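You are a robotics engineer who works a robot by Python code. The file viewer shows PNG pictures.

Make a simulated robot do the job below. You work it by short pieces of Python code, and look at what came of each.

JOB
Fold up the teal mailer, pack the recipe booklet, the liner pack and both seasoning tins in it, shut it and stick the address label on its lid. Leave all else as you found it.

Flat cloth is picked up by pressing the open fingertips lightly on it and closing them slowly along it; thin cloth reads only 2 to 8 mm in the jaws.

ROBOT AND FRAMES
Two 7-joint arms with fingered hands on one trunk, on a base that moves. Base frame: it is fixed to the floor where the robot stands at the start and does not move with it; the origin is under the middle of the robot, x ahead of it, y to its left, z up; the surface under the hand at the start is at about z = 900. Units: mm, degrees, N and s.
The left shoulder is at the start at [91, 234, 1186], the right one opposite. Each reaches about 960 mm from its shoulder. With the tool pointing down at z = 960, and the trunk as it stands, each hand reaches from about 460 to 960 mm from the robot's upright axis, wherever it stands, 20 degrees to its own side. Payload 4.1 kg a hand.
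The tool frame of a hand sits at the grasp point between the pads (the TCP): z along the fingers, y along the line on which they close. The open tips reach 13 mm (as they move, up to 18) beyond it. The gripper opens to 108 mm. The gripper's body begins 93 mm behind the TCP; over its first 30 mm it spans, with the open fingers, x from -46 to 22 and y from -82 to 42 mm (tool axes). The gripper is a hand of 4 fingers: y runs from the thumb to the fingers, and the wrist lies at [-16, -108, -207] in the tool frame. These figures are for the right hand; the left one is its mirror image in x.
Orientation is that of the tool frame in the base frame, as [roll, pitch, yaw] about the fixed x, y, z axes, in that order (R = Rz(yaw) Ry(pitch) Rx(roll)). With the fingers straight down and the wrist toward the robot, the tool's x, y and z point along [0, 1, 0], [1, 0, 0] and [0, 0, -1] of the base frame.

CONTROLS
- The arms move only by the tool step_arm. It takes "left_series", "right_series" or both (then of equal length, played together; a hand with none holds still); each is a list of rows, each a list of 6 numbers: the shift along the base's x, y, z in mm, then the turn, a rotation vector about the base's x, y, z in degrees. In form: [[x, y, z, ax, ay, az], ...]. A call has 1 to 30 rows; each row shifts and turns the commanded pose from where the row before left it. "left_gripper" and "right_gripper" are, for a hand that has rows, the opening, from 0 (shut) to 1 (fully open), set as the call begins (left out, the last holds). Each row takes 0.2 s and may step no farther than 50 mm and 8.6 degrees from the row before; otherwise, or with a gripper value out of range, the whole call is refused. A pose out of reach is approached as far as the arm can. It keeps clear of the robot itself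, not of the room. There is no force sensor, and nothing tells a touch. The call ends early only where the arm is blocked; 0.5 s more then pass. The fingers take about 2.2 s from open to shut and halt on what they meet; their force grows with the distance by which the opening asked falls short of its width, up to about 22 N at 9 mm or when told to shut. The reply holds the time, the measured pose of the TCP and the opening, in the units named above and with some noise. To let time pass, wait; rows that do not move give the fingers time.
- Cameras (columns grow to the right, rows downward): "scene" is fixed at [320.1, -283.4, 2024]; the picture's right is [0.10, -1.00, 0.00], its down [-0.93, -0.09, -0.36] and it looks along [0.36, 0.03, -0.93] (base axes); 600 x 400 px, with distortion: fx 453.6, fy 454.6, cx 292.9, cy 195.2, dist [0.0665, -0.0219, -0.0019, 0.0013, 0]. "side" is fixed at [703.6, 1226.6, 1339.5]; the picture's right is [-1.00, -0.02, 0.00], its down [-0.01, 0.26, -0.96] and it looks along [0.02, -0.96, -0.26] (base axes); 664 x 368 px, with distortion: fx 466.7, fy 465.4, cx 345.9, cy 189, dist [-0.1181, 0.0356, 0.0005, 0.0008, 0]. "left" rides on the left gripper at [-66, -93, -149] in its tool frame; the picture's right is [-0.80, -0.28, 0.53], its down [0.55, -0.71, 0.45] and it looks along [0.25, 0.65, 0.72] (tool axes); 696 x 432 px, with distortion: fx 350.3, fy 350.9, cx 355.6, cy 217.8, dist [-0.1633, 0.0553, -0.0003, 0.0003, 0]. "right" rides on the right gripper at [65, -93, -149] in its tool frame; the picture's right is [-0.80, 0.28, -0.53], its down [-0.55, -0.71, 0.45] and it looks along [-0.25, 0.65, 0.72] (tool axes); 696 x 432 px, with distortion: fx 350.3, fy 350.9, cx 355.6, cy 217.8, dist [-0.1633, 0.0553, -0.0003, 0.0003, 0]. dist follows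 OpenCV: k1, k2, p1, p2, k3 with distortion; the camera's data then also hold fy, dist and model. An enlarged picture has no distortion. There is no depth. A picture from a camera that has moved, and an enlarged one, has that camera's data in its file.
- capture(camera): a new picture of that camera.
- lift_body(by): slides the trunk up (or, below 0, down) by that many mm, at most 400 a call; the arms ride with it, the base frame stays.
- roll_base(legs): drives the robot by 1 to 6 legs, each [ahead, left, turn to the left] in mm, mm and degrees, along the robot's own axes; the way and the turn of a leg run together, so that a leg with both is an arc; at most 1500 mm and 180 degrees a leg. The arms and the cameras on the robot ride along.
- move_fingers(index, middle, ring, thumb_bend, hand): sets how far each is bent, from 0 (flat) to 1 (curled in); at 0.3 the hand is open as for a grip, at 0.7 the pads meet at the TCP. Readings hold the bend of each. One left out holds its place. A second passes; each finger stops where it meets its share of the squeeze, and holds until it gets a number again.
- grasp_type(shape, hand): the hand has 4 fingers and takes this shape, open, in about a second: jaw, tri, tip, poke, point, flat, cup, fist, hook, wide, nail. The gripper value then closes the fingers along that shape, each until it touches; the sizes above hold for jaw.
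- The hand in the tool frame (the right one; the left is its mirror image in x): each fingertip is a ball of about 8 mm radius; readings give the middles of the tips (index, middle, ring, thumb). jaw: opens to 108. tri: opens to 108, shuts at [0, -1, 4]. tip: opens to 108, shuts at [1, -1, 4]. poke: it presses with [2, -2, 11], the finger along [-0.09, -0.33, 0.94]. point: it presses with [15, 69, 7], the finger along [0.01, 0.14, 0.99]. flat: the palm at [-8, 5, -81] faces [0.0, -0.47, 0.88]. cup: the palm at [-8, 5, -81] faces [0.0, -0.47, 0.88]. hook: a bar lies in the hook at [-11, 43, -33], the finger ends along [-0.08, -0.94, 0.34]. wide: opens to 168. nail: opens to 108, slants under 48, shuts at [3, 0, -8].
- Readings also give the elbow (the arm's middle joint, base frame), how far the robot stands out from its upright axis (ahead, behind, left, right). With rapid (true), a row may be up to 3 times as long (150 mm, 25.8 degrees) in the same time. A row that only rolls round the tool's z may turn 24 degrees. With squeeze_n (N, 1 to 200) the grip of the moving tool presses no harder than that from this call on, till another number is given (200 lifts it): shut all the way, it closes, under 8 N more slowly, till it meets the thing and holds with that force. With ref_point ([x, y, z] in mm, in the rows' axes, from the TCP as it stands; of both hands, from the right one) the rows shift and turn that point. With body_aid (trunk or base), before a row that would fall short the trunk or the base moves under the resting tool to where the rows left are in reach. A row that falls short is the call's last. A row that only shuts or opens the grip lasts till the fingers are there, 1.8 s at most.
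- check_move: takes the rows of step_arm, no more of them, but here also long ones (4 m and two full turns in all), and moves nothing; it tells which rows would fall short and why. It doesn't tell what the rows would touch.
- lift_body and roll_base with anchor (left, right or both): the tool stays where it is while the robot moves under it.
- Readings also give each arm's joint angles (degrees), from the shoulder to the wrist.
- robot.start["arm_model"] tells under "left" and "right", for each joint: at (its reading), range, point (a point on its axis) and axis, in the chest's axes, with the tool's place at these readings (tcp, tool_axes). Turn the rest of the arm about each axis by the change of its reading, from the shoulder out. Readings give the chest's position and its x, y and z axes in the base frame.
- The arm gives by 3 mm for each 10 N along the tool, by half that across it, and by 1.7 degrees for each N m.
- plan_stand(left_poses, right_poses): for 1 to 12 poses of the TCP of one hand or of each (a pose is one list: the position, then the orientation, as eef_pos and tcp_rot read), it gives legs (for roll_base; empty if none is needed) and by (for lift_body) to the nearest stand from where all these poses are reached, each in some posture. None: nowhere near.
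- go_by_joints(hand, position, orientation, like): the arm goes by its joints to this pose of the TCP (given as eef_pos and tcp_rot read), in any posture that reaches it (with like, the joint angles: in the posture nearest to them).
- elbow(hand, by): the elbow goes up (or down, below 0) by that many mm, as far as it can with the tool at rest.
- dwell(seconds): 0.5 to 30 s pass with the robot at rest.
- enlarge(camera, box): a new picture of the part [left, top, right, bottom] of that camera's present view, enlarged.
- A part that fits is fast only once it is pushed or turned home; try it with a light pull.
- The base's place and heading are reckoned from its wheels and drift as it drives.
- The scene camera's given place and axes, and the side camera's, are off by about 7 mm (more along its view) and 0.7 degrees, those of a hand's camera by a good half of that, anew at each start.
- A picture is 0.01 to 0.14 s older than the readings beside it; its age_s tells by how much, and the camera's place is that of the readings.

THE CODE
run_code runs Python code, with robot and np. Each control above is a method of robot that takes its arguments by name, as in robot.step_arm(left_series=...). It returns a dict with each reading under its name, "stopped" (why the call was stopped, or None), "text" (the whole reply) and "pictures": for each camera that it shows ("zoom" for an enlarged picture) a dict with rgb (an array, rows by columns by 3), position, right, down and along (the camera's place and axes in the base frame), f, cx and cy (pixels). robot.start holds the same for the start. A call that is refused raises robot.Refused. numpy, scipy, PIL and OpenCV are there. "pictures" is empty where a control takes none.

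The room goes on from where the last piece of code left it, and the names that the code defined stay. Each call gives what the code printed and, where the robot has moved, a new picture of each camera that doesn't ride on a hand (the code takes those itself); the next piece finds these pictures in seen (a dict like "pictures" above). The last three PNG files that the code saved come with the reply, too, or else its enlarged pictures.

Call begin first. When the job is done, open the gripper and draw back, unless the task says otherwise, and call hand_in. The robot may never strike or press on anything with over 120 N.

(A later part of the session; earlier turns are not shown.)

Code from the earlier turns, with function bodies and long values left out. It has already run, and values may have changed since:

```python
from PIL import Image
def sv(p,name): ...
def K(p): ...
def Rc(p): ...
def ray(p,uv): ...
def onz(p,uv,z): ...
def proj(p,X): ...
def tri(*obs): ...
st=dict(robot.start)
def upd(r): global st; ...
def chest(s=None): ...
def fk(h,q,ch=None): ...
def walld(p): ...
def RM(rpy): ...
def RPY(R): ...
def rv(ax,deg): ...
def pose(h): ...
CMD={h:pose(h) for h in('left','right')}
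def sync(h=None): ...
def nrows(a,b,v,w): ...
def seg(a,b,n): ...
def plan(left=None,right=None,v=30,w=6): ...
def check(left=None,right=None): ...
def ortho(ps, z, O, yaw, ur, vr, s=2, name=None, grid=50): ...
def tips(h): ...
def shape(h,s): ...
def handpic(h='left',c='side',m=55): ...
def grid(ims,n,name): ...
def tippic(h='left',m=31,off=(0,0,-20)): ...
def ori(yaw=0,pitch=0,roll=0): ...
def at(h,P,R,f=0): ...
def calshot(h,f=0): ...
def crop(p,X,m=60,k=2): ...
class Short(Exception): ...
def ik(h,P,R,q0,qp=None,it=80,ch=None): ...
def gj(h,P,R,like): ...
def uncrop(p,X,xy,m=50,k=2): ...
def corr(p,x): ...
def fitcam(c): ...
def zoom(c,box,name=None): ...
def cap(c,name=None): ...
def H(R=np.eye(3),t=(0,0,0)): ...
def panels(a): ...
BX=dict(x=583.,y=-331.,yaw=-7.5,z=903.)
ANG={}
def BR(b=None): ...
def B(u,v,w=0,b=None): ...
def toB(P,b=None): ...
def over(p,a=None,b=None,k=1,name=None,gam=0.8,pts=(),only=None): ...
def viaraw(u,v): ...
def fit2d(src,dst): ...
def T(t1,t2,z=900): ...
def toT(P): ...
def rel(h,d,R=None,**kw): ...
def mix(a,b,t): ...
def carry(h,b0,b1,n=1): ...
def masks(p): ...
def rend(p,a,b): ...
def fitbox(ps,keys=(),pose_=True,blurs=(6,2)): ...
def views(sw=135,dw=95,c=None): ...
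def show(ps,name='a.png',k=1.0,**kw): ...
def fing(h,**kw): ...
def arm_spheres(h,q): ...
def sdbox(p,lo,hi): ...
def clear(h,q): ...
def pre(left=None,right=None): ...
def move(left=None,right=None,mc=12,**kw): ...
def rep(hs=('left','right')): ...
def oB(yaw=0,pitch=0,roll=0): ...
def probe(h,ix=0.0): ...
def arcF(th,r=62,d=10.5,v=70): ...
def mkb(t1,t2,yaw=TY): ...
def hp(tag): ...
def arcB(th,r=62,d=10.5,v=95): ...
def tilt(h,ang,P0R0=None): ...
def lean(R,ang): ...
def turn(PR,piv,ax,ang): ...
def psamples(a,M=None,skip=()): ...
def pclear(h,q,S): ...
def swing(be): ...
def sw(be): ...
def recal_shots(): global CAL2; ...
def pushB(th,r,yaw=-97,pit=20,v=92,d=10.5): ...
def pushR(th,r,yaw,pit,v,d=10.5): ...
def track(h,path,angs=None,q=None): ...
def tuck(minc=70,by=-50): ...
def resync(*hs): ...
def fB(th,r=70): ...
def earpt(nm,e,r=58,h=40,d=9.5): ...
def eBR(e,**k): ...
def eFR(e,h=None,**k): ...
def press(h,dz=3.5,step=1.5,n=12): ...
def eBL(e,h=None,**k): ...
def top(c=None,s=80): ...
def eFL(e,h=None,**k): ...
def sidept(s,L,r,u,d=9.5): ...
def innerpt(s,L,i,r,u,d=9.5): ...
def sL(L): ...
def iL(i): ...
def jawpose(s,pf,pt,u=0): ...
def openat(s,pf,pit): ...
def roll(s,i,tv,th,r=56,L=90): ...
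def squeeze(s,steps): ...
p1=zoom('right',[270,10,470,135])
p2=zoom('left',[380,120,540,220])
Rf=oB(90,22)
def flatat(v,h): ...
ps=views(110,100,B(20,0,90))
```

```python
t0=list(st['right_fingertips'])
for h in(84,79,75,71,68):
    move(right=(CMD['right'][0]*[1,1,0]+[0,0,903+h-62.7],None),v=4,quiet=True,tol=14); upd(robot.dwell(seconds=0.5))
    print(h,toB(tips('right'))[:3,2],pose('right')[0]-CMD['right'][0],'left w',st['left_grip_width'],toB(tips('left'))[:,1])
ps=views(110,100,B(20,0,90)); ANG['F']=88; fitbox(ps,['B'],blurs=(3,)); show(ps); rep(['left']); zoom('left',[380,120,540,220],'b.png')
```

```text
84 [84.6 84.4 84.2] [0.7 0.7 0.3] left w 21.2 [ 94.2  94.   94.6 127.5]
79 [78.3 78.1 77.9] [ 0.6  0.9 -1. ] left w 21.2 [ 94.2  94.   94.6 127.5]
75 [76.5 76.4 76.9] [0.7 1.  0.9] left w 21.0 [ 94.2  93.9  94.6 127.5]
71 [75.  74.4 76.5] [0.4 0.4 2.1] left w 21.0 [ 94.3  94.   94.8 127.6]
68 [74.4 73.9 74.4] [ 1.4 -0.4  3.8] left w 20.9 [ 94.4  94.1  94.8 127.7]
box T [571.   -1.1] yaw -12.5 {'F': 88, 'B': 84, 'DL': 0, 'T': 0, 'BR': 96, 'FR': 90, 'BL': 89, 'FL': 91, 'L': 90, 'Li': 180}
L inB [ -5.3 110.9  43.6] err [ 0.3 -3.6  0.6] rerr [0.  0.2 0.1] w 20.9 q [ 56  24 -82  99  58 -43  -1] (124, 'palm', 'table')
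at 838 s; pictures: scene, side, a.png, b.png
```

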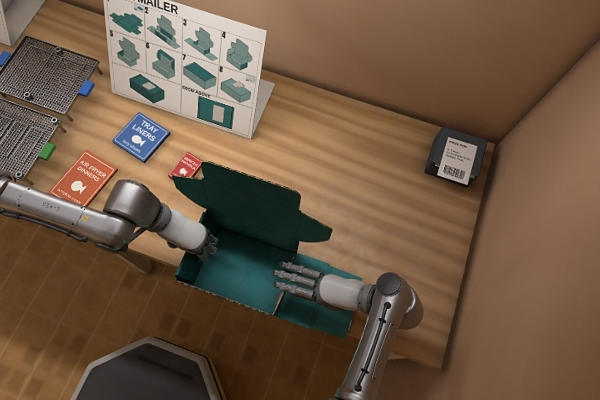

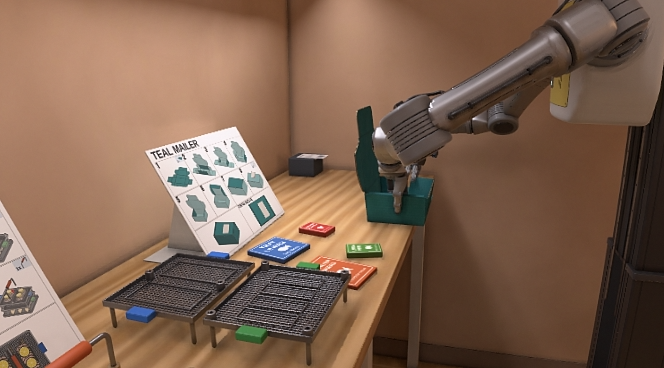

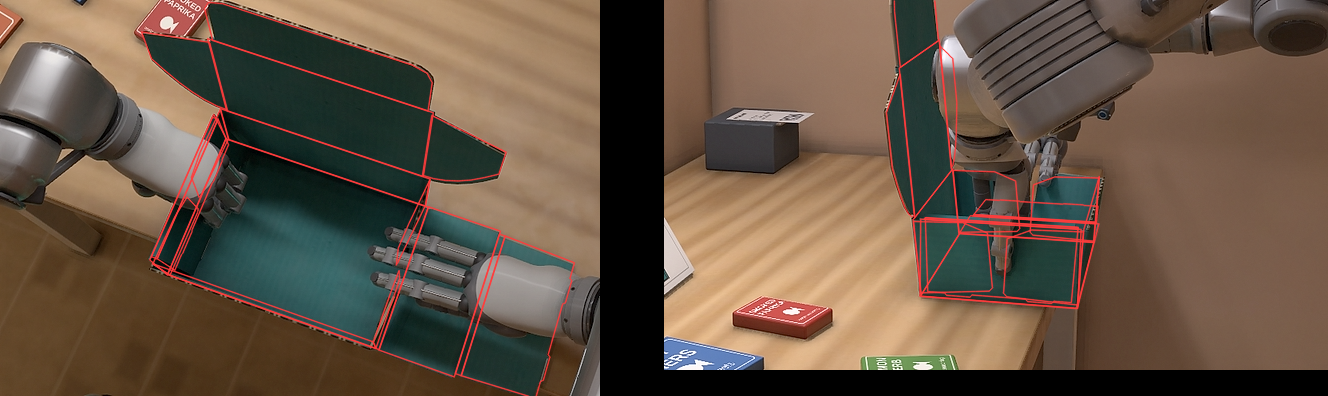

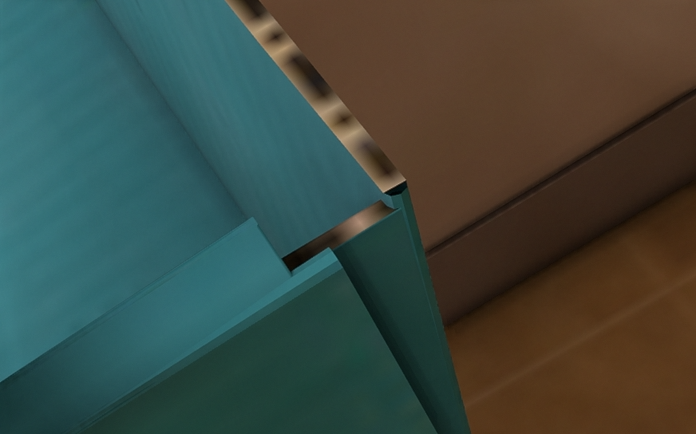

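```python
for op,v in((30,108),(38,104),(46,100)):
    move(left=(B(-8,v,44),oB(-90,0)),lg=op/108,v=3,quiet=True,tol=14); upd(robot.dwell(seconds=0.7))
    print(op,st['left_grip_width'],toB(tips('left'))[:,1],toB(tips('right'))[:3,2],pose('right')[0]-CMD['right'][0])
ps=views(110,100,B(20,0,90)); fitbox(ps,['B'],blurs=(3,)); show(ps); zoom('left',[360,100,560,225],'b.png')
```

```text
30 28.6 [ 87.1  86.4  88.9 128.8] [73.2 74.1 76.7] [ 1.1 -0.1  4. ]
38 38.2 [ 77.6  77.   79.1 129.6] [66.5 74.6 74.4] [ 1.5 -0.6  4.2]
46 48.0 [ 67.1  66.9  66.  129.1] [70.  69.7 70.9] [ 0.6 -0.2  1.1]
box T [575.   -1.9] yaw -11.5 {'F': 88, 'B': 91, 'DL': 0, 'T': 0, 'BR': 96, 'FR': 90, 'BL': 89, 'FL': 91, 'L': 90, 'Li': 180}
at 844 s; pictures: scene, side, a.png, b.png
```

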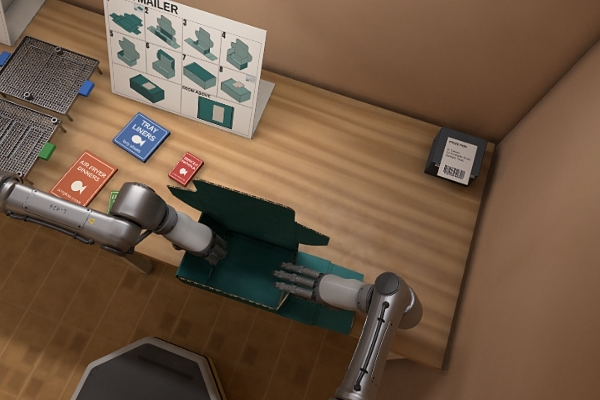

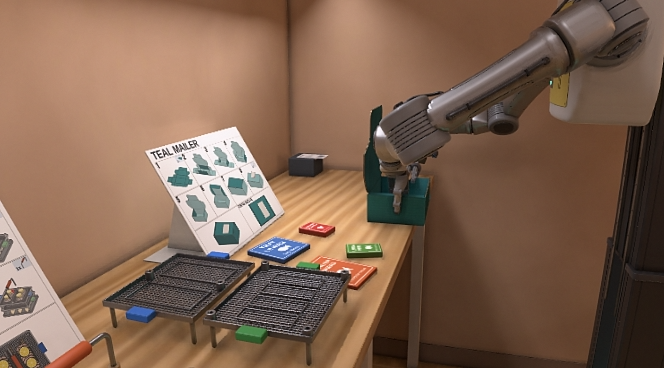

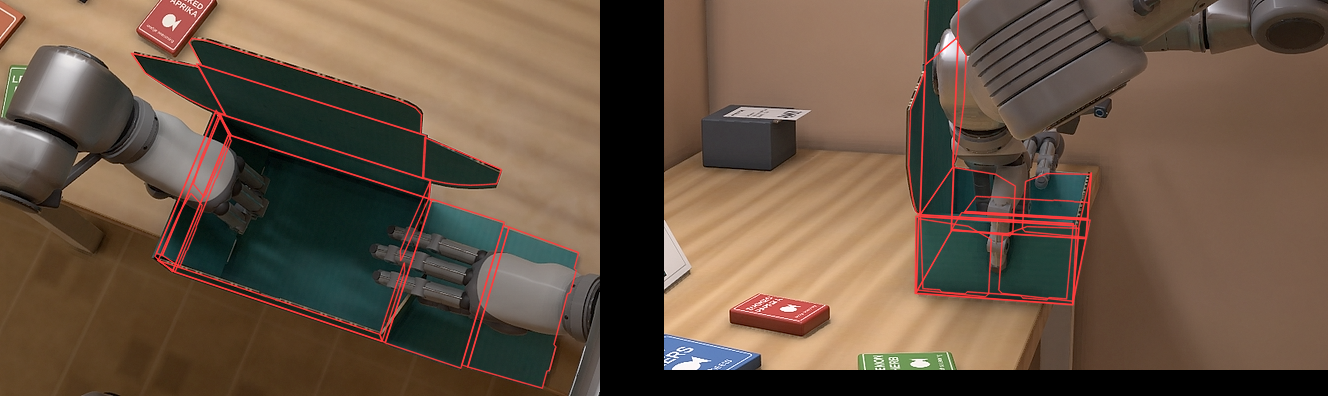

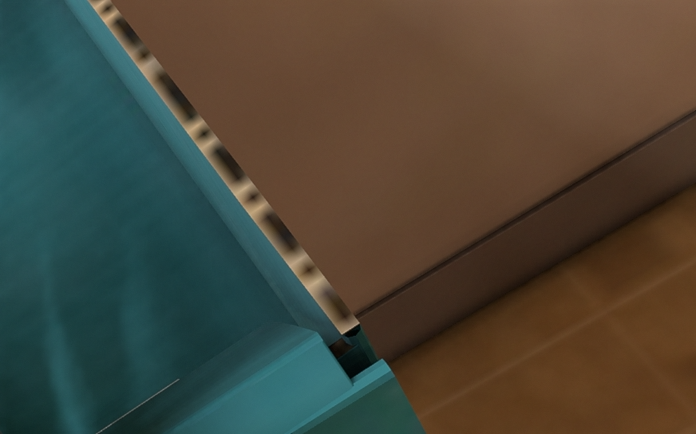

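```python
for i,th,r in((138,40,58),(146,34,62),(154,28,64),(162,24,64),(170,21,64)):
    roll(1,i,130.5,th,r=r)
squeeze(1,[(14,115,24),(8,117,24),(0,118,24)])
ps=views(110,100,B(20,0,90)); show(ps); zoom('left',[340,100,560,237],'b.png'); cap('right','c.png')
```

```text
i 138 open 46/45 pit 8 want [69.6 48.1] mid [66.2 47.7] thumb [129.   39.5] err [-0.1 -3.8  0.3]
i 146 open 43/40 pit 4 want [72.7 38.3] mid [70.5 38.9] thumb [125.5  36.2] err [-0.5 -3.6  1.7]
i 154 open 37/35 pit 3 want [78.6 30.6] mid [78.8 29.7] thumb [124.2  28.6] err [ 1.4 -2.6 -0.4]
i 162 open 29/26 pit 2 want [86.3 25.6] mid [86.7 26.4] thumb [124.1  25.1] err [-0.6 -2.1  0.4]
i 170 open 21/19 pit 1 want [94.6 21.7] mid [93.2 22.9] thumb [120.3  24.2] err [-0.7 -3.4  0.7]
14 13.1 fing [99.6 98.1 89. ] 20.6 thumb [123.7  21.9] err [ 0.  -3.5  0.7]
8 11.0 fing [102.9 100.8  94.3] 23.4 thumb [122.6  24.1] err [-0.8 -3.6  1.5]
0 9.0 fing [103.4 102.3 100. ] 22.2 thumb [121.8  23.6] err [-1.4 -3.9  1.4]
at 852 s; pictures: scene, side, a.png, b.png, c.png
```

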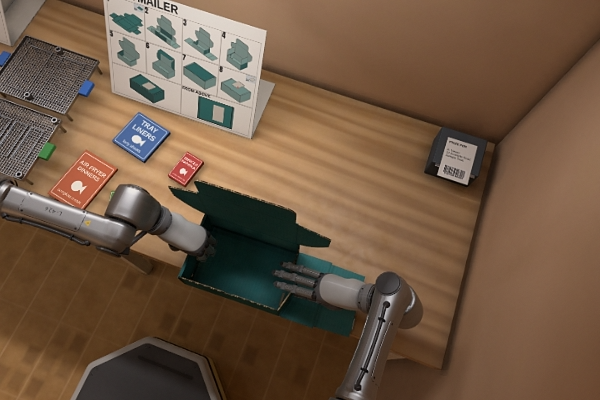

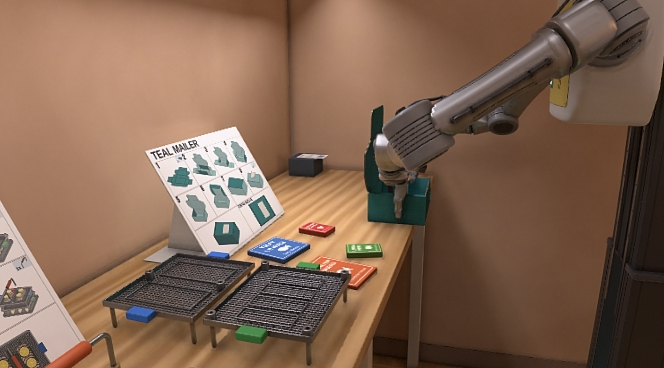

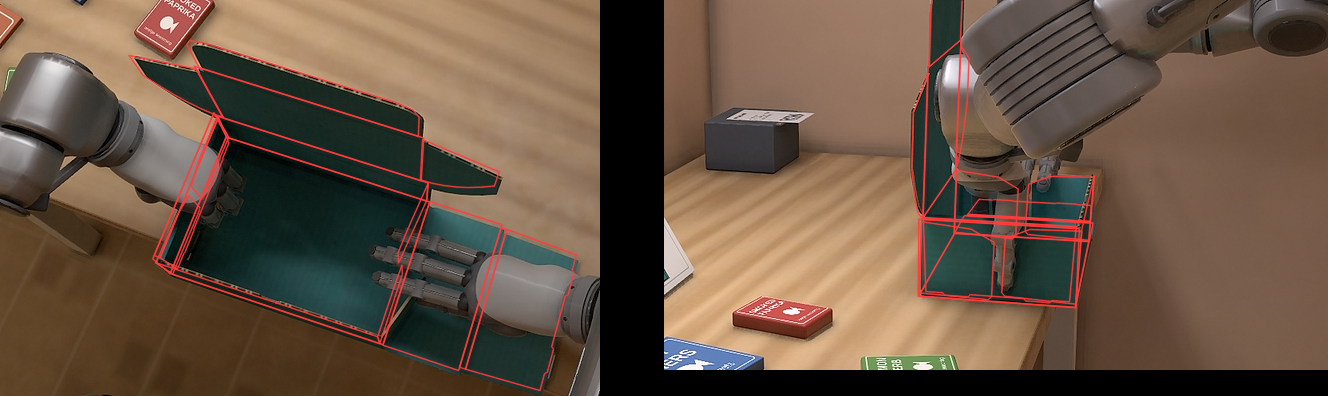

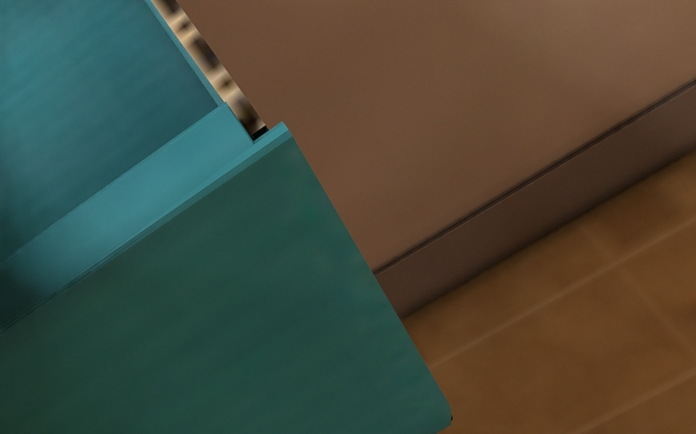

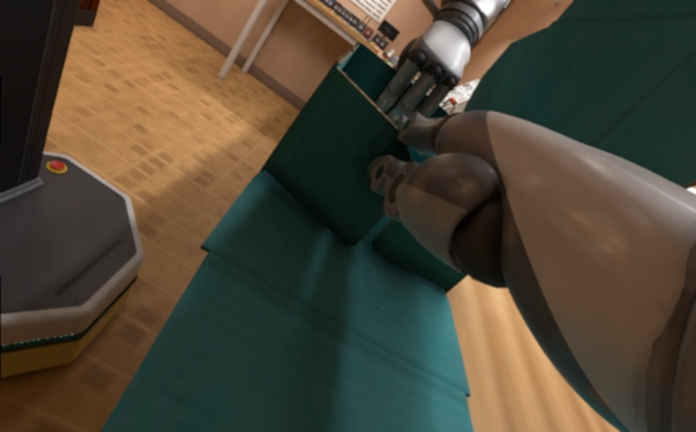

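```python
for op in(20,40):
    upd(robot.step_arm(left_series=[[0]*6],left_gripper=op/108)); upd(robot.dwell(seconds=0.7)); print(st['left_grip_width'],toB(tips('left'))[:,1])
p1=zoom('left',[300,100,560,262])
rel('right',[0,0,40],v=8)
rel('left',[0,0,110],v=10)
move(left=(B(-10,260,170),oB(-80,0)))
ps=views(110,100,B(20,0,90)); ANG['FR']=70; fitbox(ps,['B'],blurs=(4,2)); grid([p1['rgb'],top(B(0,60,30),55)['rgb']]+[over(p) for p in ps],2,'a.png')
```

```text
21.0 [ 97.   96.2  97.2 127.5]
40.0 [ 85.7  85.8  86.5 142.2]
R inB [ -16.2 -188.    44.6] err [ 0.9 -0.8 -0.7] rerr [-0.2 -0.3 -0. ] w 0.1 q [ 16  50  -9  75 110 -91 -93] (107, 'wrist', 'rwall')
L inB [ -7.5 115.3 135. ] err [-0.1 -2.8  1. ] rerr [-0.1 -0.1  0.2] w 40.0 q [ 62  29 -78 110  61 -50   6] (218, 'palm', 'table')
L inB [-10.6 258.  171.6] err [-1.  -1.8  1.6] rerr [-0.1  0.1 -0.1] w 40.0 q [ 56  51 -74 127  58 -49  12] (256, 'palm', 'table')
box T [572.7   8. ] yaw -12.7 {'F': 88, 'B': 91, 'DL': 0, 'T': 0, 'BR': 96, 'FR': 70, 'BL': 89, 'FL': 91, 'L': 90, 'Li': 180}
at 862 s; pictures: scene, side, a.png
```

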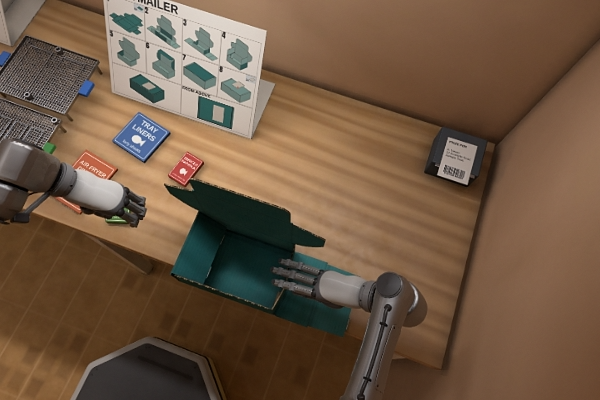

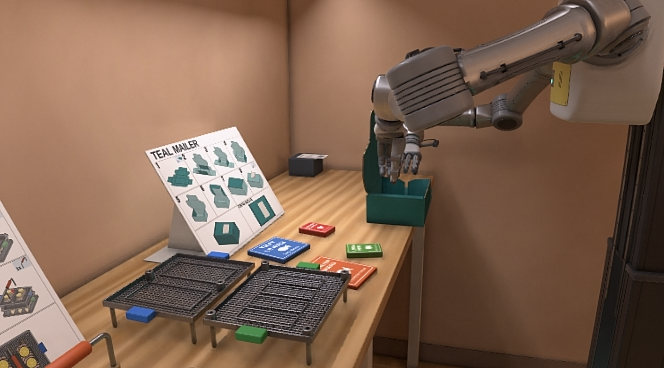

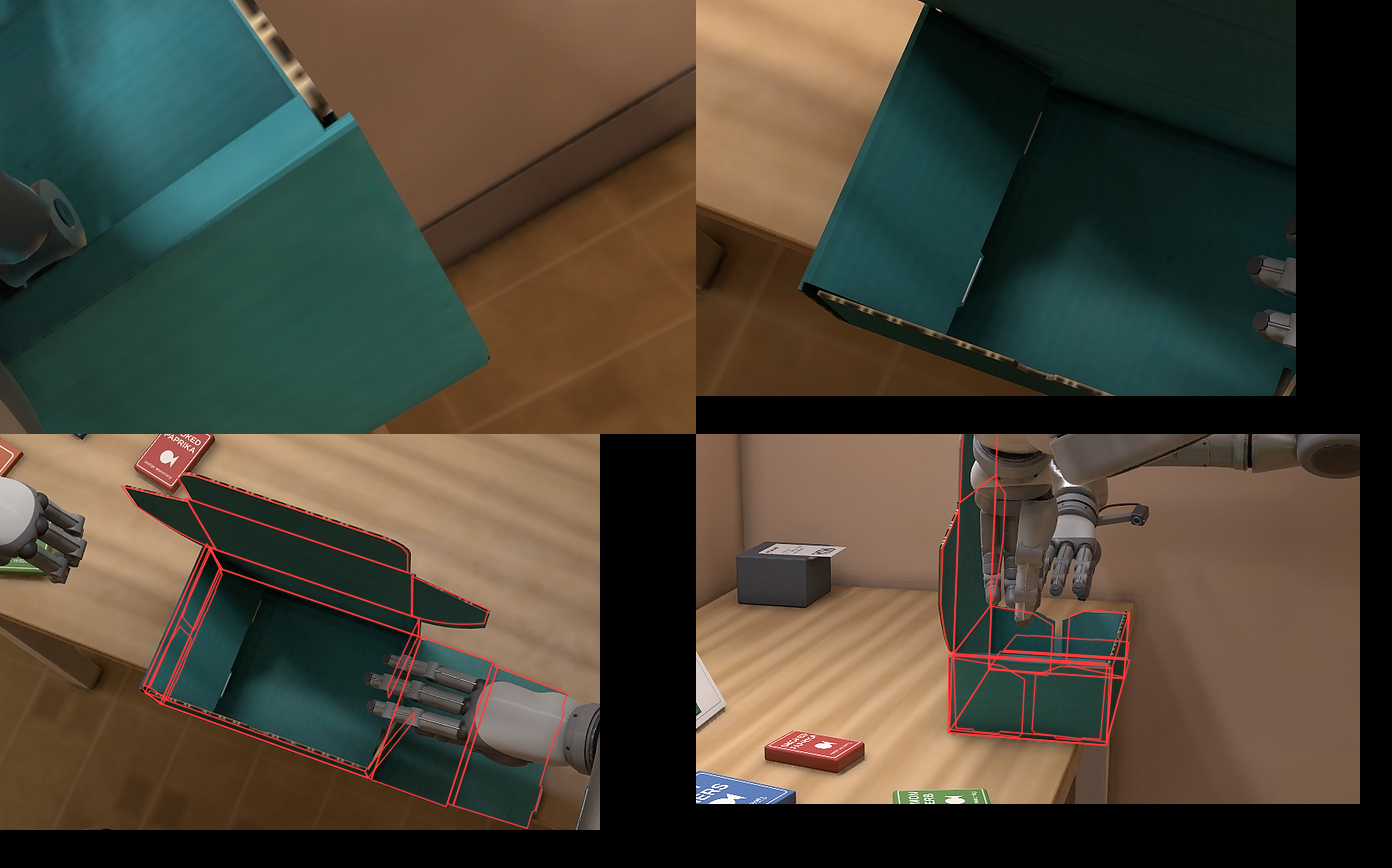

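```python
pt=top(B(0,60,30),55)
def onplane(p,uv,P0,n):
    o,v=ray(p,uv); return o+v*((np.array(P0)-o)@n)/(v@n)
print('spine',toB(onz(pt,(107,288),903+83)),toB(onz(pt,(229,8),903+83)))
for h in(10,20,30,40): print('tip edge',h,toB(onz(pt,(253,333),903+h)),toB(onz(pt,(355,78),903+h)))
resync('left')
move(right=(B(0,-170,150),oB(88,0)))
shape('right','jaw'); upd(robot.dwell(seconds=1))
Rh=lean(oB(87,0),4)
move(right=(B(-2,-52,130),Rh),rg=0.72); upd(robot.dwell(seconds=0.7))
move(right=(B(-2,-52,20),Rh),v=15); press('right',6.5,n=20)
p=cap('right'); over(p,a=dict(ANG,L=82,Li=145),name='a.png',only=['L','Ls','Li','base','F']); print(toB(tips('right')))
```

```text
spine [-82.5 121.9  83. ] [ 75.5 123.3  83. ]
tip edge 10 [-71.2  60.1  10. ] [79.5 62.3 10. ]
tip edge 20 [-72.3  57.8  20. ] [77. 60. 20.]
tip edge 30 [-73.4  55.6  30. ] [74.6 57.7 30. ]
tip edge 40 [-74.5  53.3  40. ] [72.1 55.4 40. ]
resync left [ 1.1 -2.8  0.5] [ 0.   0.2 -0.1]
R inB [  -0.1 -168.1  150.3] err [0.4 1.8 0.3] rerr [-0.3  0.1 -0.1] w 0.1 q [ 17  60 -13 106  96 -84 -61] (119, 'elbow', 'rwall')
R inB [ -0.  -51.8 127.6] err [ 2.  -0.2 -2.4] rerr [-0.1  0.  -0.3] w 79.2 q [ 18  52 -21 118  82 -77 -48] (154, 'elbow', 'rwall')
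R inB [ -0.5 -50.7  18.7] err [ 1.8  0.9 -1.3] rerr [-0.  -0.  -0.3] w 79.2 q [ 14  46 -28 106  76 -70 -59] (102, 'palm', 'table')
press 9 6.5 [ 7.4  8.6 14.7  8.6]
[[ -6.4  -4.7   7.4]
 [ 12.1  -3.9   8.6]
 [ 29.9  -5.2  14.7]
 [  2.7 -97.6   8.6]]
at 879 s; pictures: scene, side, a.png
```

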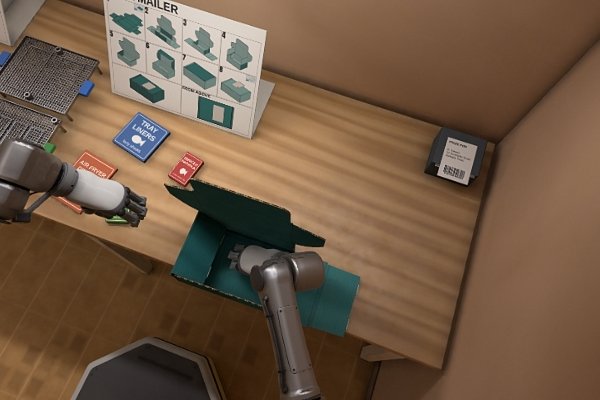

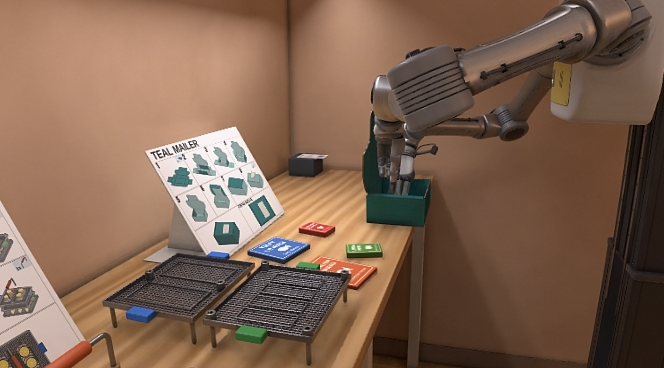

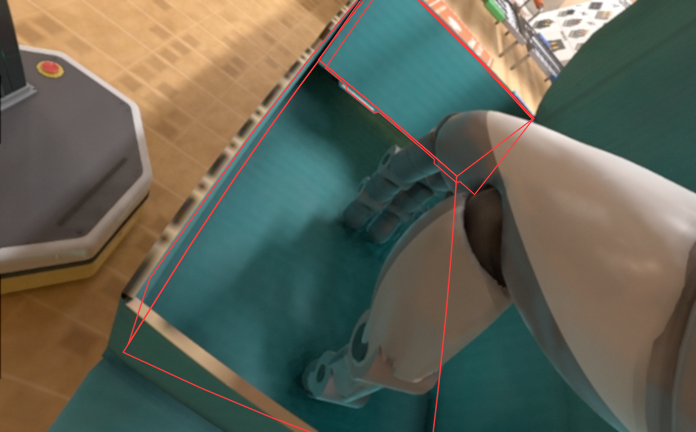

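```python
t,g,dist,pit=jawpose(1,innerpt(1,90,130,60,0),B(0,139,42)); print(toB(t[0]),g,pit)
move(left=(t[0]+[0,0,100],t[1]),lg=g); upd(robot.dwell(seconds=0.5))
move(left=t,v=10)
for i,th,r in((138,40,61),(146,34,63),(154,28,65),(162,23,66),(170,20,66)):
    roll(1,i,130.5,th,r=r)
ims=[zoom('right',[290,30,420,111])['rgb']]
for s_ in[(14,115,22),(8,117,22),(0,118,22)]:
    squeeze(1,[s_]); ims.append(zoom('right',[290,30,420,111])['rgb'])
grid([(255*(i/255.)**0.6).astype(np.uint8) for i in ims],2,'a.png')
```

```text
[ -8.  101.8  51.4] 0.5685335718589474 9.004052188343085
L inB [ -8.3 100.3 153.1] err [-0.7 -1.4  1.7] rerr [ 0.1 -0.2  0.3] w 59.7 q [ 59  32 -76 112  62 -42   2] (232, 'elbow', 'racks')
L inB [ -8.8 102.2  52.3] err [-0.7  0.5  0.9] rerr [-0.  -0.1  0.2] w 59.7 q [ 52  28 -80 101  59 -35  -6] (136, 'palm', 'table')
i 138 open 48/50 pit 5 want [67.6 45.9] mid [64.9 46.5] thumb [127.5  42.6] err [-2.  -0.5  0.6]
i 146 open 43/42 pit 3 want [72.2 37.5] mid [71.8 37.9] thumb [129.2  36.1] err [-0.7  0.3  1.1]
i 154 open 37/34 pit 2 want [78.1 29.7] mid [80.  29.5] thumb [127.4  29.9] err [-1.1  0.9  0.1]
i 162 open 30/27 pit 1 want [85.6 23.7] mid [88.  24.4] thumb [128.1  25.5] err [-0.4  0.5  1.5]
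i 170 open 21/20 pit -0 want [94.2 19.7] mid [96.  20.5] thumb [125.3  22.4] err [-0.7  0.5  0.2]
14 14.1 fing [102.2 101.1  98.7] 18.5 thumb [126.5  20.5] err [-0.1 -0.8  0.9]
8 11.6 fing [105.8 103.6 103. ] 19.4 thumb [125.1  21. ] err [-0.9 -0.3  0.7]
0 9.5 fing [106.  105.1 103.6] 19.3 thumb [124.1  21. ] err [-0.7 -0.8  0.8]
at 893 s; pictures: scene, side, a.png
```

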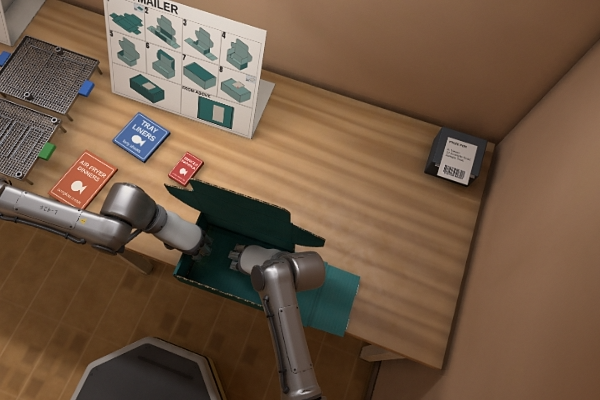

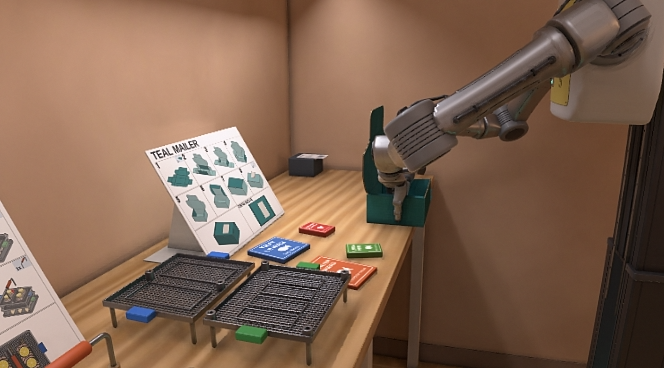

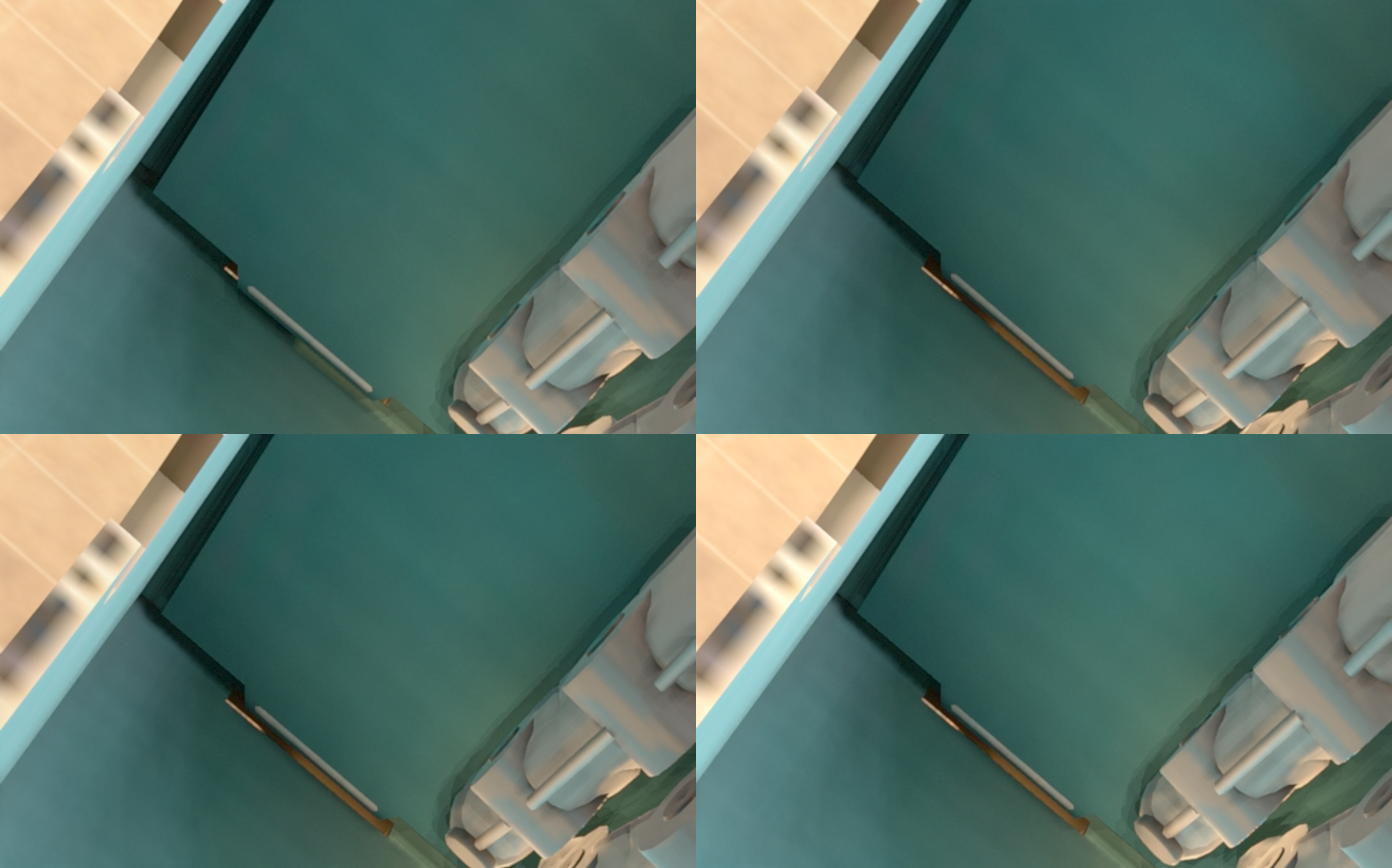

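```python
ims=[]
for dz,pit in((-3,-1.5),(-6,-3),(-9,-4)):
    move(left=(B(-8,118,22+dz),oB(-90,pit)),v=2,w=1,quiet=True,tol=16); upd(robot.dwell(seconds=0.5))
    tp=toB(tips('left')); print(dz,st['left_grip_width'],tp[:,1],tp[:,2],pose('left')[0]-CMD['left'][0]); ims.append(zoom('right',[290,30,420,111])['rgb'])
ims.append(zoom('left',[380,100,540,200])['rgb'])
grid([(255*(i/255.)**0.6).astype(np.uint8) for i in ims],2,'a.png')
```

```text
-3 9.5 [105.4 104.5 104.7 125.5] [18.3 18.8 24.1 20.8] [-0.9 -1.4  3.5]
-6 9.5 [104.6 103.8 103.3 123.7] [17.3 18.6 22.5 20.5] [-1.8 -3.1  6. ]
-9 9.6 [105.  103.5 103.  123.4] [18.7 17.9 22.  20.1] [-2.  -3.4  8.5]
at 897 s; pictures: scene, side, a.png
```

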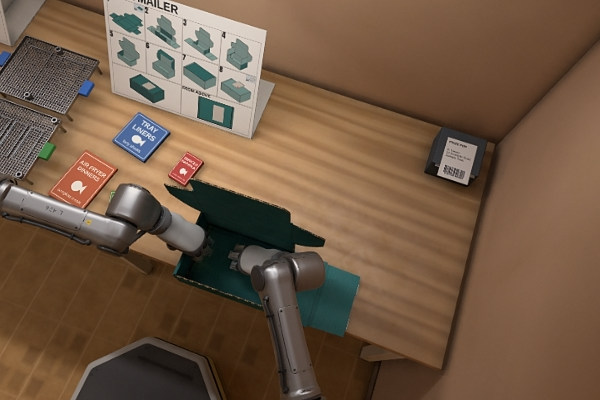

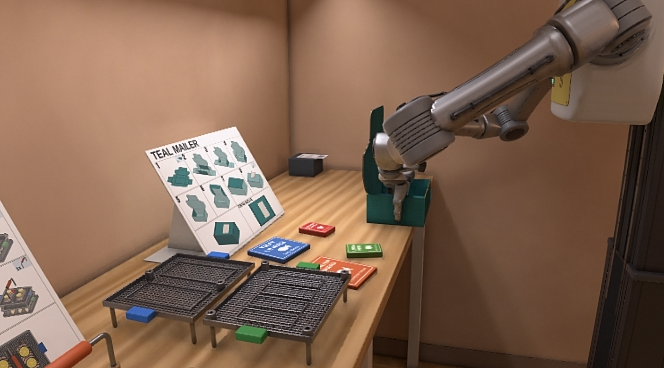

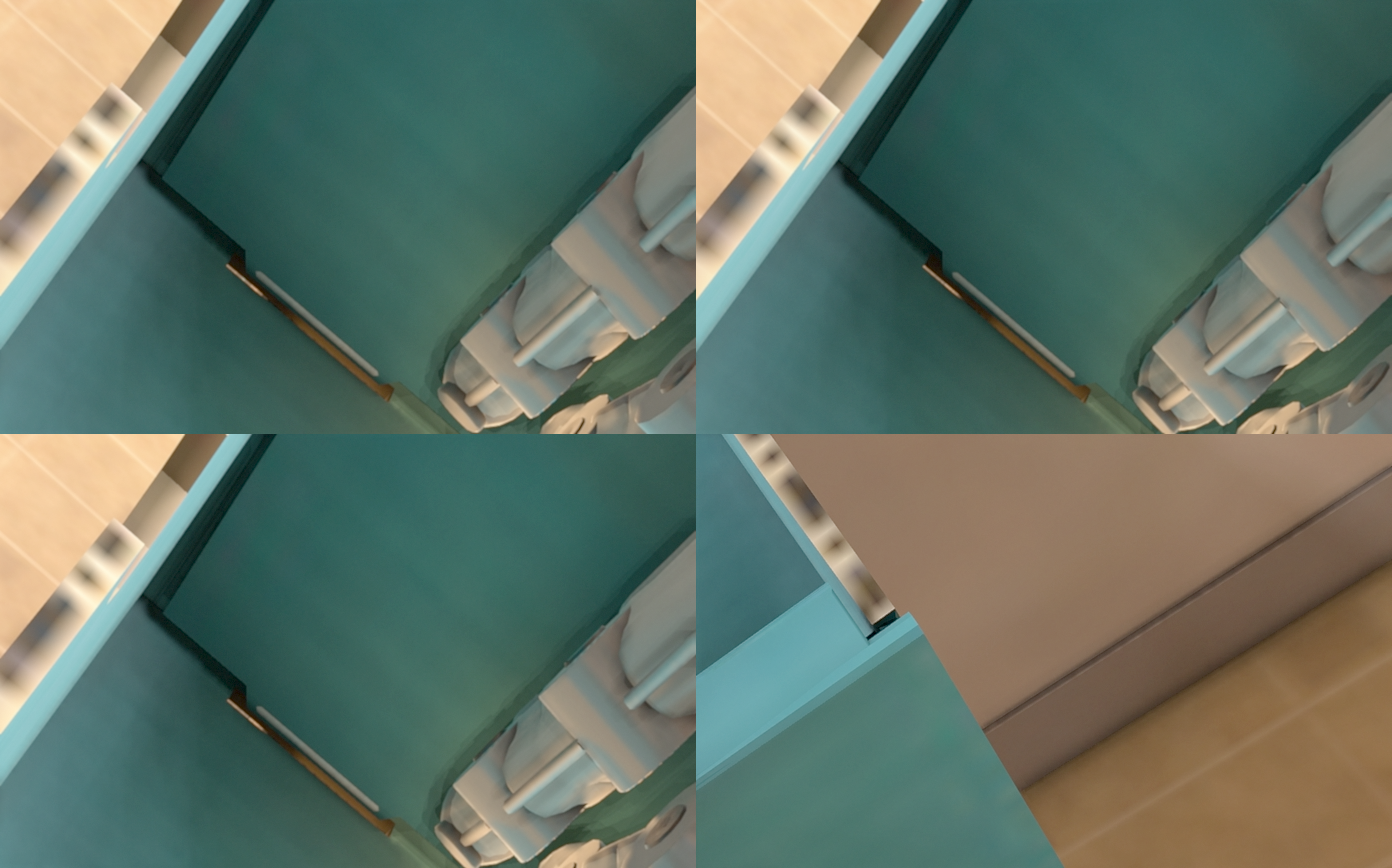

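```python
move(left=(B(-8,116,22),oB(-90,0)),v=2,w=1,tol=16)
rel('right',[0,0,15],v=6); move(right=(B(-5,-70,135),oB(80,0)),v=15)
shape('right','point'); upd(robot.dwell(seconds=2)); print(st['right_fingertips'])
pt=top(B(-30,118,85),40); over(pt,a=dict(ANG,L=90,Li=180),name='a.png',only=['Ls','F'],gam=0.6)
Rp=oB(45,-5)
track('right',[at('right',B(-55,60,140),Rp),at('right',B(-55,115,120),Rp),at('right',B(-55,115,90),Rp)])
SL=arm_spheres('left',st['left_joint angles'])
q,e,_=ik('right',*at('right',B(-55,115,90),Rp),st['right_joint angles'])
print(sorted((round(np.linalg.norm(a[0]-b[0])-a[1]-b[1]),a[2],b[2]) for a in SL for b in arm_spheres('right',q))[:3])
```

```text
L inB [ -9.6 114.8  22.5] err [-1.9 -0.8  0.5] rerr [ 0.2 -0.2  0.3] w 9.3 q [ 54  25 -83  98  57 -42  -4] (104, 'palm', 'table')
R inB [ -0.4 -51.   19.1] err [ 1.8  0.6 -0.9] rerr [-0.  -0.  -0.2] w 76.7 q [ 14  46 -28 106  76 -70 -59] (101, 'palm', 'table')
R inB [ -4.  -70.2 136. ] err [ 1.  -0.4  1. ] rerr [-0.3 -0.1 -0.1] w 76.7 q [ 17  53 -20 118  83 -77 -41] (143, 'elbow', 'rwall')
[[15.5, 67.2, 0.7], [-11.9, -7.4, -61.4], [-27.3, -9.7, -68.4], [11.0, 34.2, -29.8]]
0 [  5  45 -26 143  42 -83  10] 0.0 (177, 'elbow', 'rwall') (110, 'palm', 'K')
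1 [  8  38 -35 141  32 -86  13] 0.0 (205, 'palm', 'table') (111, 'palm', 'K')
2 [  6  37 -37 137  29 -81  11] 0.0 (175, 'palm', 'table') (90, 'palm', 'F')
[(54, 'palm', 'palm'), (58, 'palm', 'palm'), (61, 'palm', 'palm')]
at 905 s; pictures: scene, side, a.png
```

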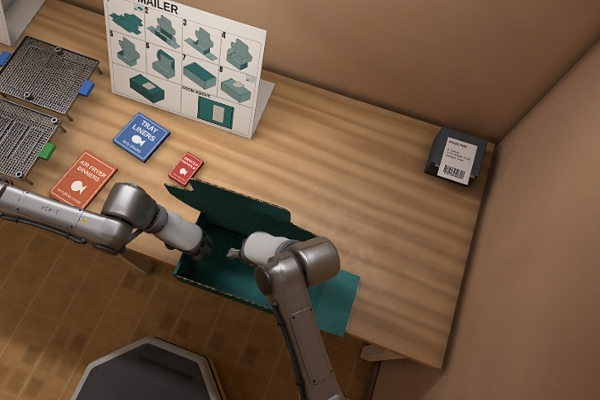

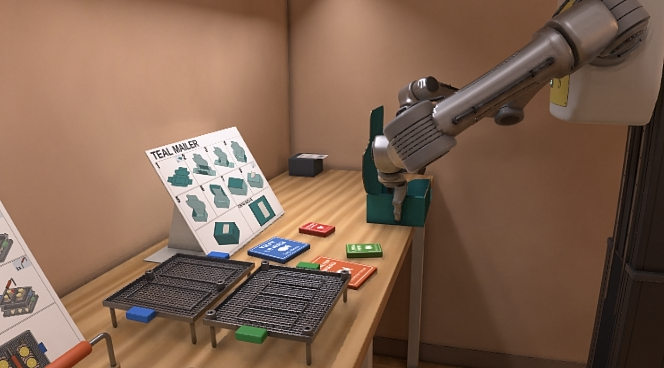

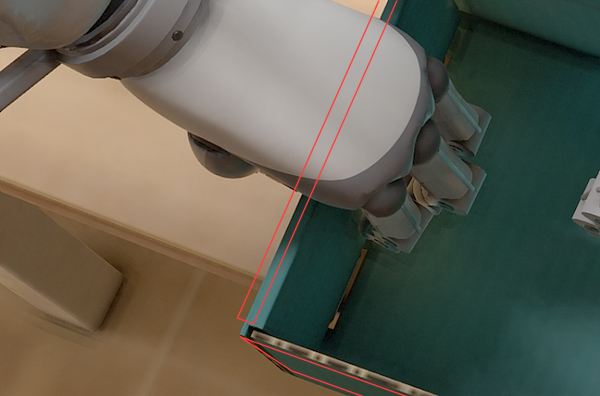

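```python
import inspect
print(BX, ANG)
rep()
```

```text
{'x': 557.5939378696273, 'y': -130.80144289266298, 'yaw': -12.692074880737229, 'z': 903.0} {'F': 88, 'B': 91.43135294343028, 'DL': 0, 'T': 0.13249517010152517, 'BR': 96, 'FR': 70, 'BL': 89, 'FL': 91, 'L': 90, 'Li': 180}
L inB [ -9.  114.4  22.4] err [-1.3 -1.3  0.4] rerr [ 0.2 -0.1  0.3] w 9.1 q [ 54  25 -83  98  57 -42  -4] (104, 'palm', 'table')
R inB [ -3.9 -70.3 135.8] err [ 1.  -0.5  0.8] rerr [-0.3 -0.1 -0.1] w 103.9 q [ 17  53 -20 118  83 -77 -41] (143, 'elbow', 'rwall')
at 905 s; pictures: none, as the robot has not moved
```

```python
p=top(B(-10,60,60),70); sv(p,'a.png')
v=views(); sv(v[1],'b.png')
cap('right','c.png')
```

```text
at 905 s; pictures: a.png, b.png, c.png
```

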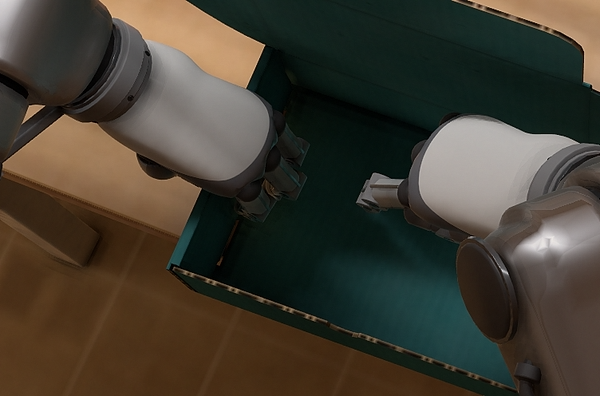

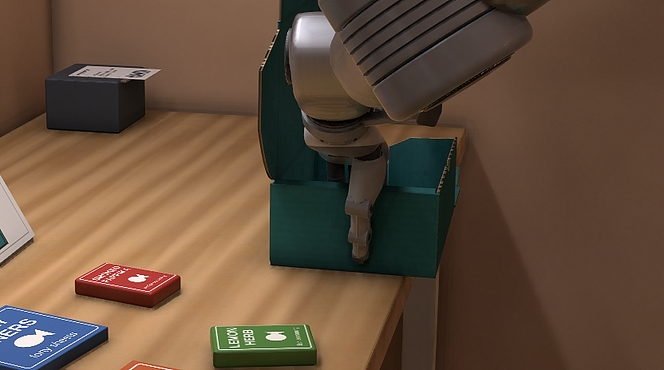

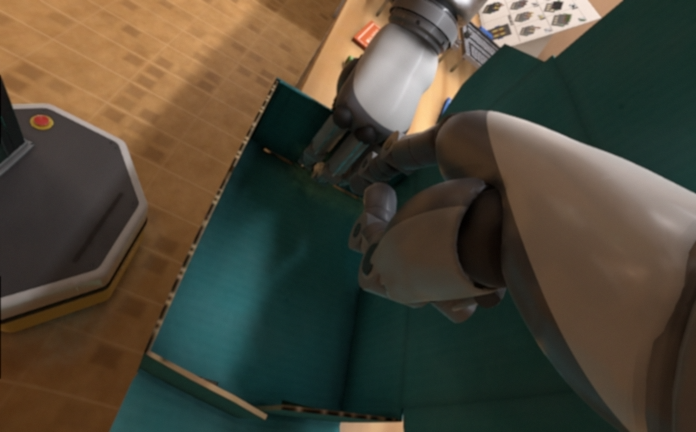

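```python
z=zoom('right',[240,110,380,220]); 
im=np.asarray(z['rgb']).astype(float); Image.fromarray((255*(im/255)**0.55).astype(np.uint8)).save('a.png')
for Rp,nm in((oB(45,-5),'45,-5'),(oB(52,-10),'52,-10'),(oB(40,-10),'40,-10')):
    path=[at('right',B(-50,60,140),Rp),at('right',B(-50,114,120),Rp),at('right',B(-50,114,92),Rp)]
    print(nm); track('right',path)
    print(pre(None,path))
```

```text
45,-5
0 [  6  45 -26 142  42 -83  10] 0.0 (178, 'elbow', 'rwall') (105, 'palm', 'K')
1 [  9  38 -35 140  33 -85  13] 0.0 (205, 'palm', 'table') (106, 'palm', 'T')
2 [  6  37 -37 137  30 -81  11] 0.0 (177, 'palm', 'table') (92, 'palm', 'F')
{'right': ((143, 'elbow', 'rwall'), [7, 38, -37, 137, 30, -81, 11], 0.0)}
52,-10
0 [ 13  48 -29 140  50 -86   7] 0.0 (168, 'elbow', 'rwall') (92, 'palm', 'K')
1 [ 15  41 -37 138  41 -88  11] 0.0 (208, 'elbow', 'rwall') (93, 'palm', 'K')
2 [ 13  40 -38 135  39 -85   9] 0.0 (180, 'palm', 'table') (93, 'palm', 'T')
{'right': ((143, 'elbow', 'rwall'), [13, 40, -39, 135, 39, -84, 9], 0.0)}
40,-10
0 [ 10  44 -30 143  40 -91  19] 0.0 (184, 'elbow', 'rwall') (103, 'palm', 'K')
1 [ 13  37 -39 140  31 -93  22] 0.0 (208, 'palm', 'table') (104, 'palm', 'T')
2 [ 10  37 -40 137  28 -89  20] 0.0 (180, 'palm', 'table') (96, 'palm', 'F')
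{'right': ((143, 'elbow', 'rwall'), [11, 37, -41, 137, 29, -88, 20], 0.0)}
at 905 s; pictures: a.png
```

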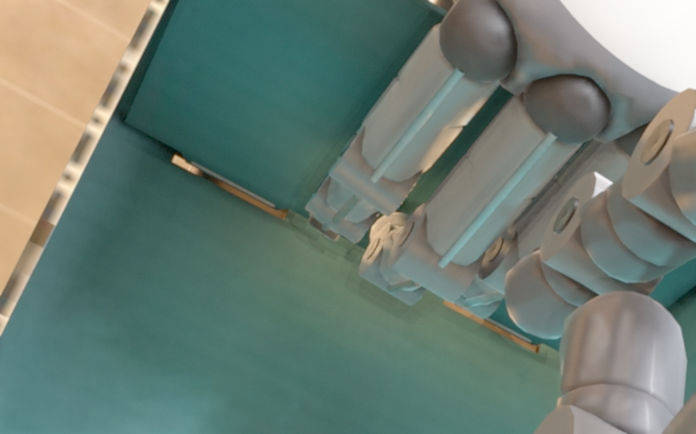

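```python
Rp=oB(52,-6)
move(right=[at('right',B(-52,40,145),Rp),at('right',B(-52,113,118),Rp)],v=15,w=5)
print(toB(tips('right')))
p=top(B(-30,100,85),55); sv(p,'a.png')
v=views(dw=70,c=B(-20,118,80)); sv(v[1],'b.png')
cap('right','c.png')
```

```text
R inB [-79.   51.2 126.3] err [ 1.9 -0.1  0.6] rerr [-0.2 -0.  -0. ] w 103.9 q [ 11  40 -35 139  39 -84   8] (206, 'palm', 'table')
[[-50.1 113.3 118.4]
 [-70.3  43.3 188.2]
 [-59.1  32.7 195.4]
 [-64.8  87.3 152.3]]
at 908 s; pictures: scene, side, a.png, b.png, c.png
```

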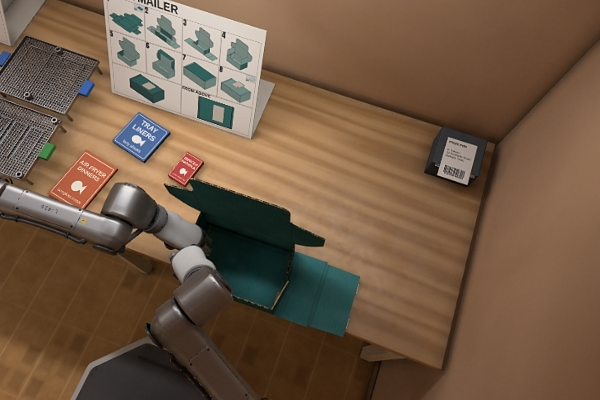

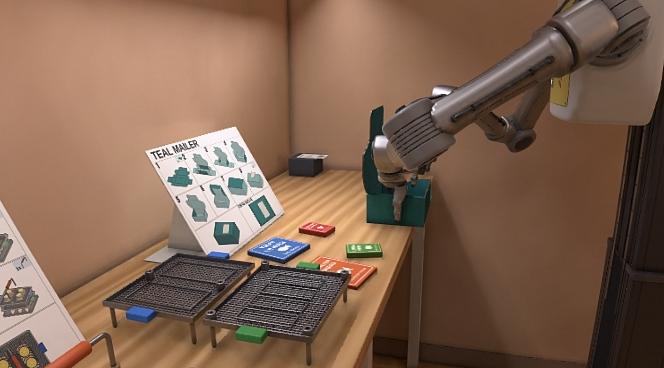

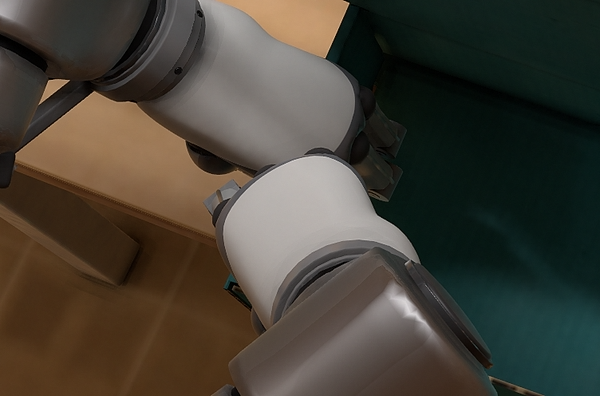

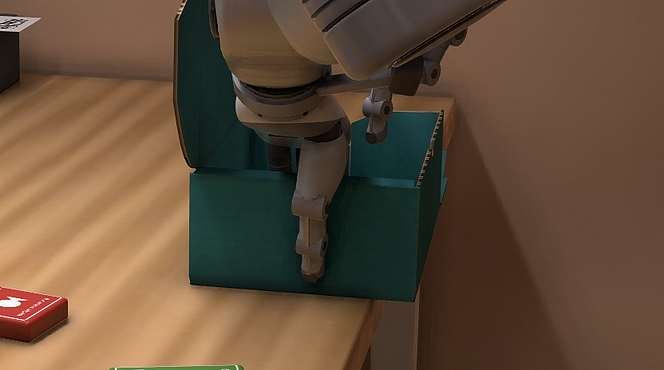

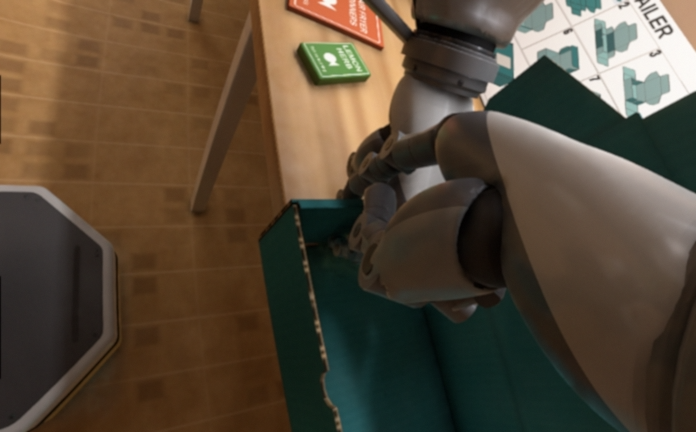

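```python
move(right=[at('right',B(-47,114,97),Rp)],v=8,w=5)
print(toB(tips('right')))
v=views(dw=50,c=B(-30,118,70)); sv(v[1],'b.png')
z=zoom('right',[250,130,430,270]); over(z,only=['L','Ls','Li','F'],gam=0.6,name='c.png',pts=[tips('right')[0]])
cap('left','a.png')
```

```text
R inB [-75.7  52.3 103.8] err [ 0.2  0.4 -0.9] rerr [-0.2 -0.  -0. ] w 103.9 q [ 10  39 -36 136  37 -82   5] (184, 'palm', 'table')
[[-46.8 114.5  95.9]
 [-67.1  44.5 165.7]
 [-55.9  33.8 172.9]
 [-61.6  88.5 129.8]]
at 909 s; pictures: scene, side, b.png, c.png, a.png
```

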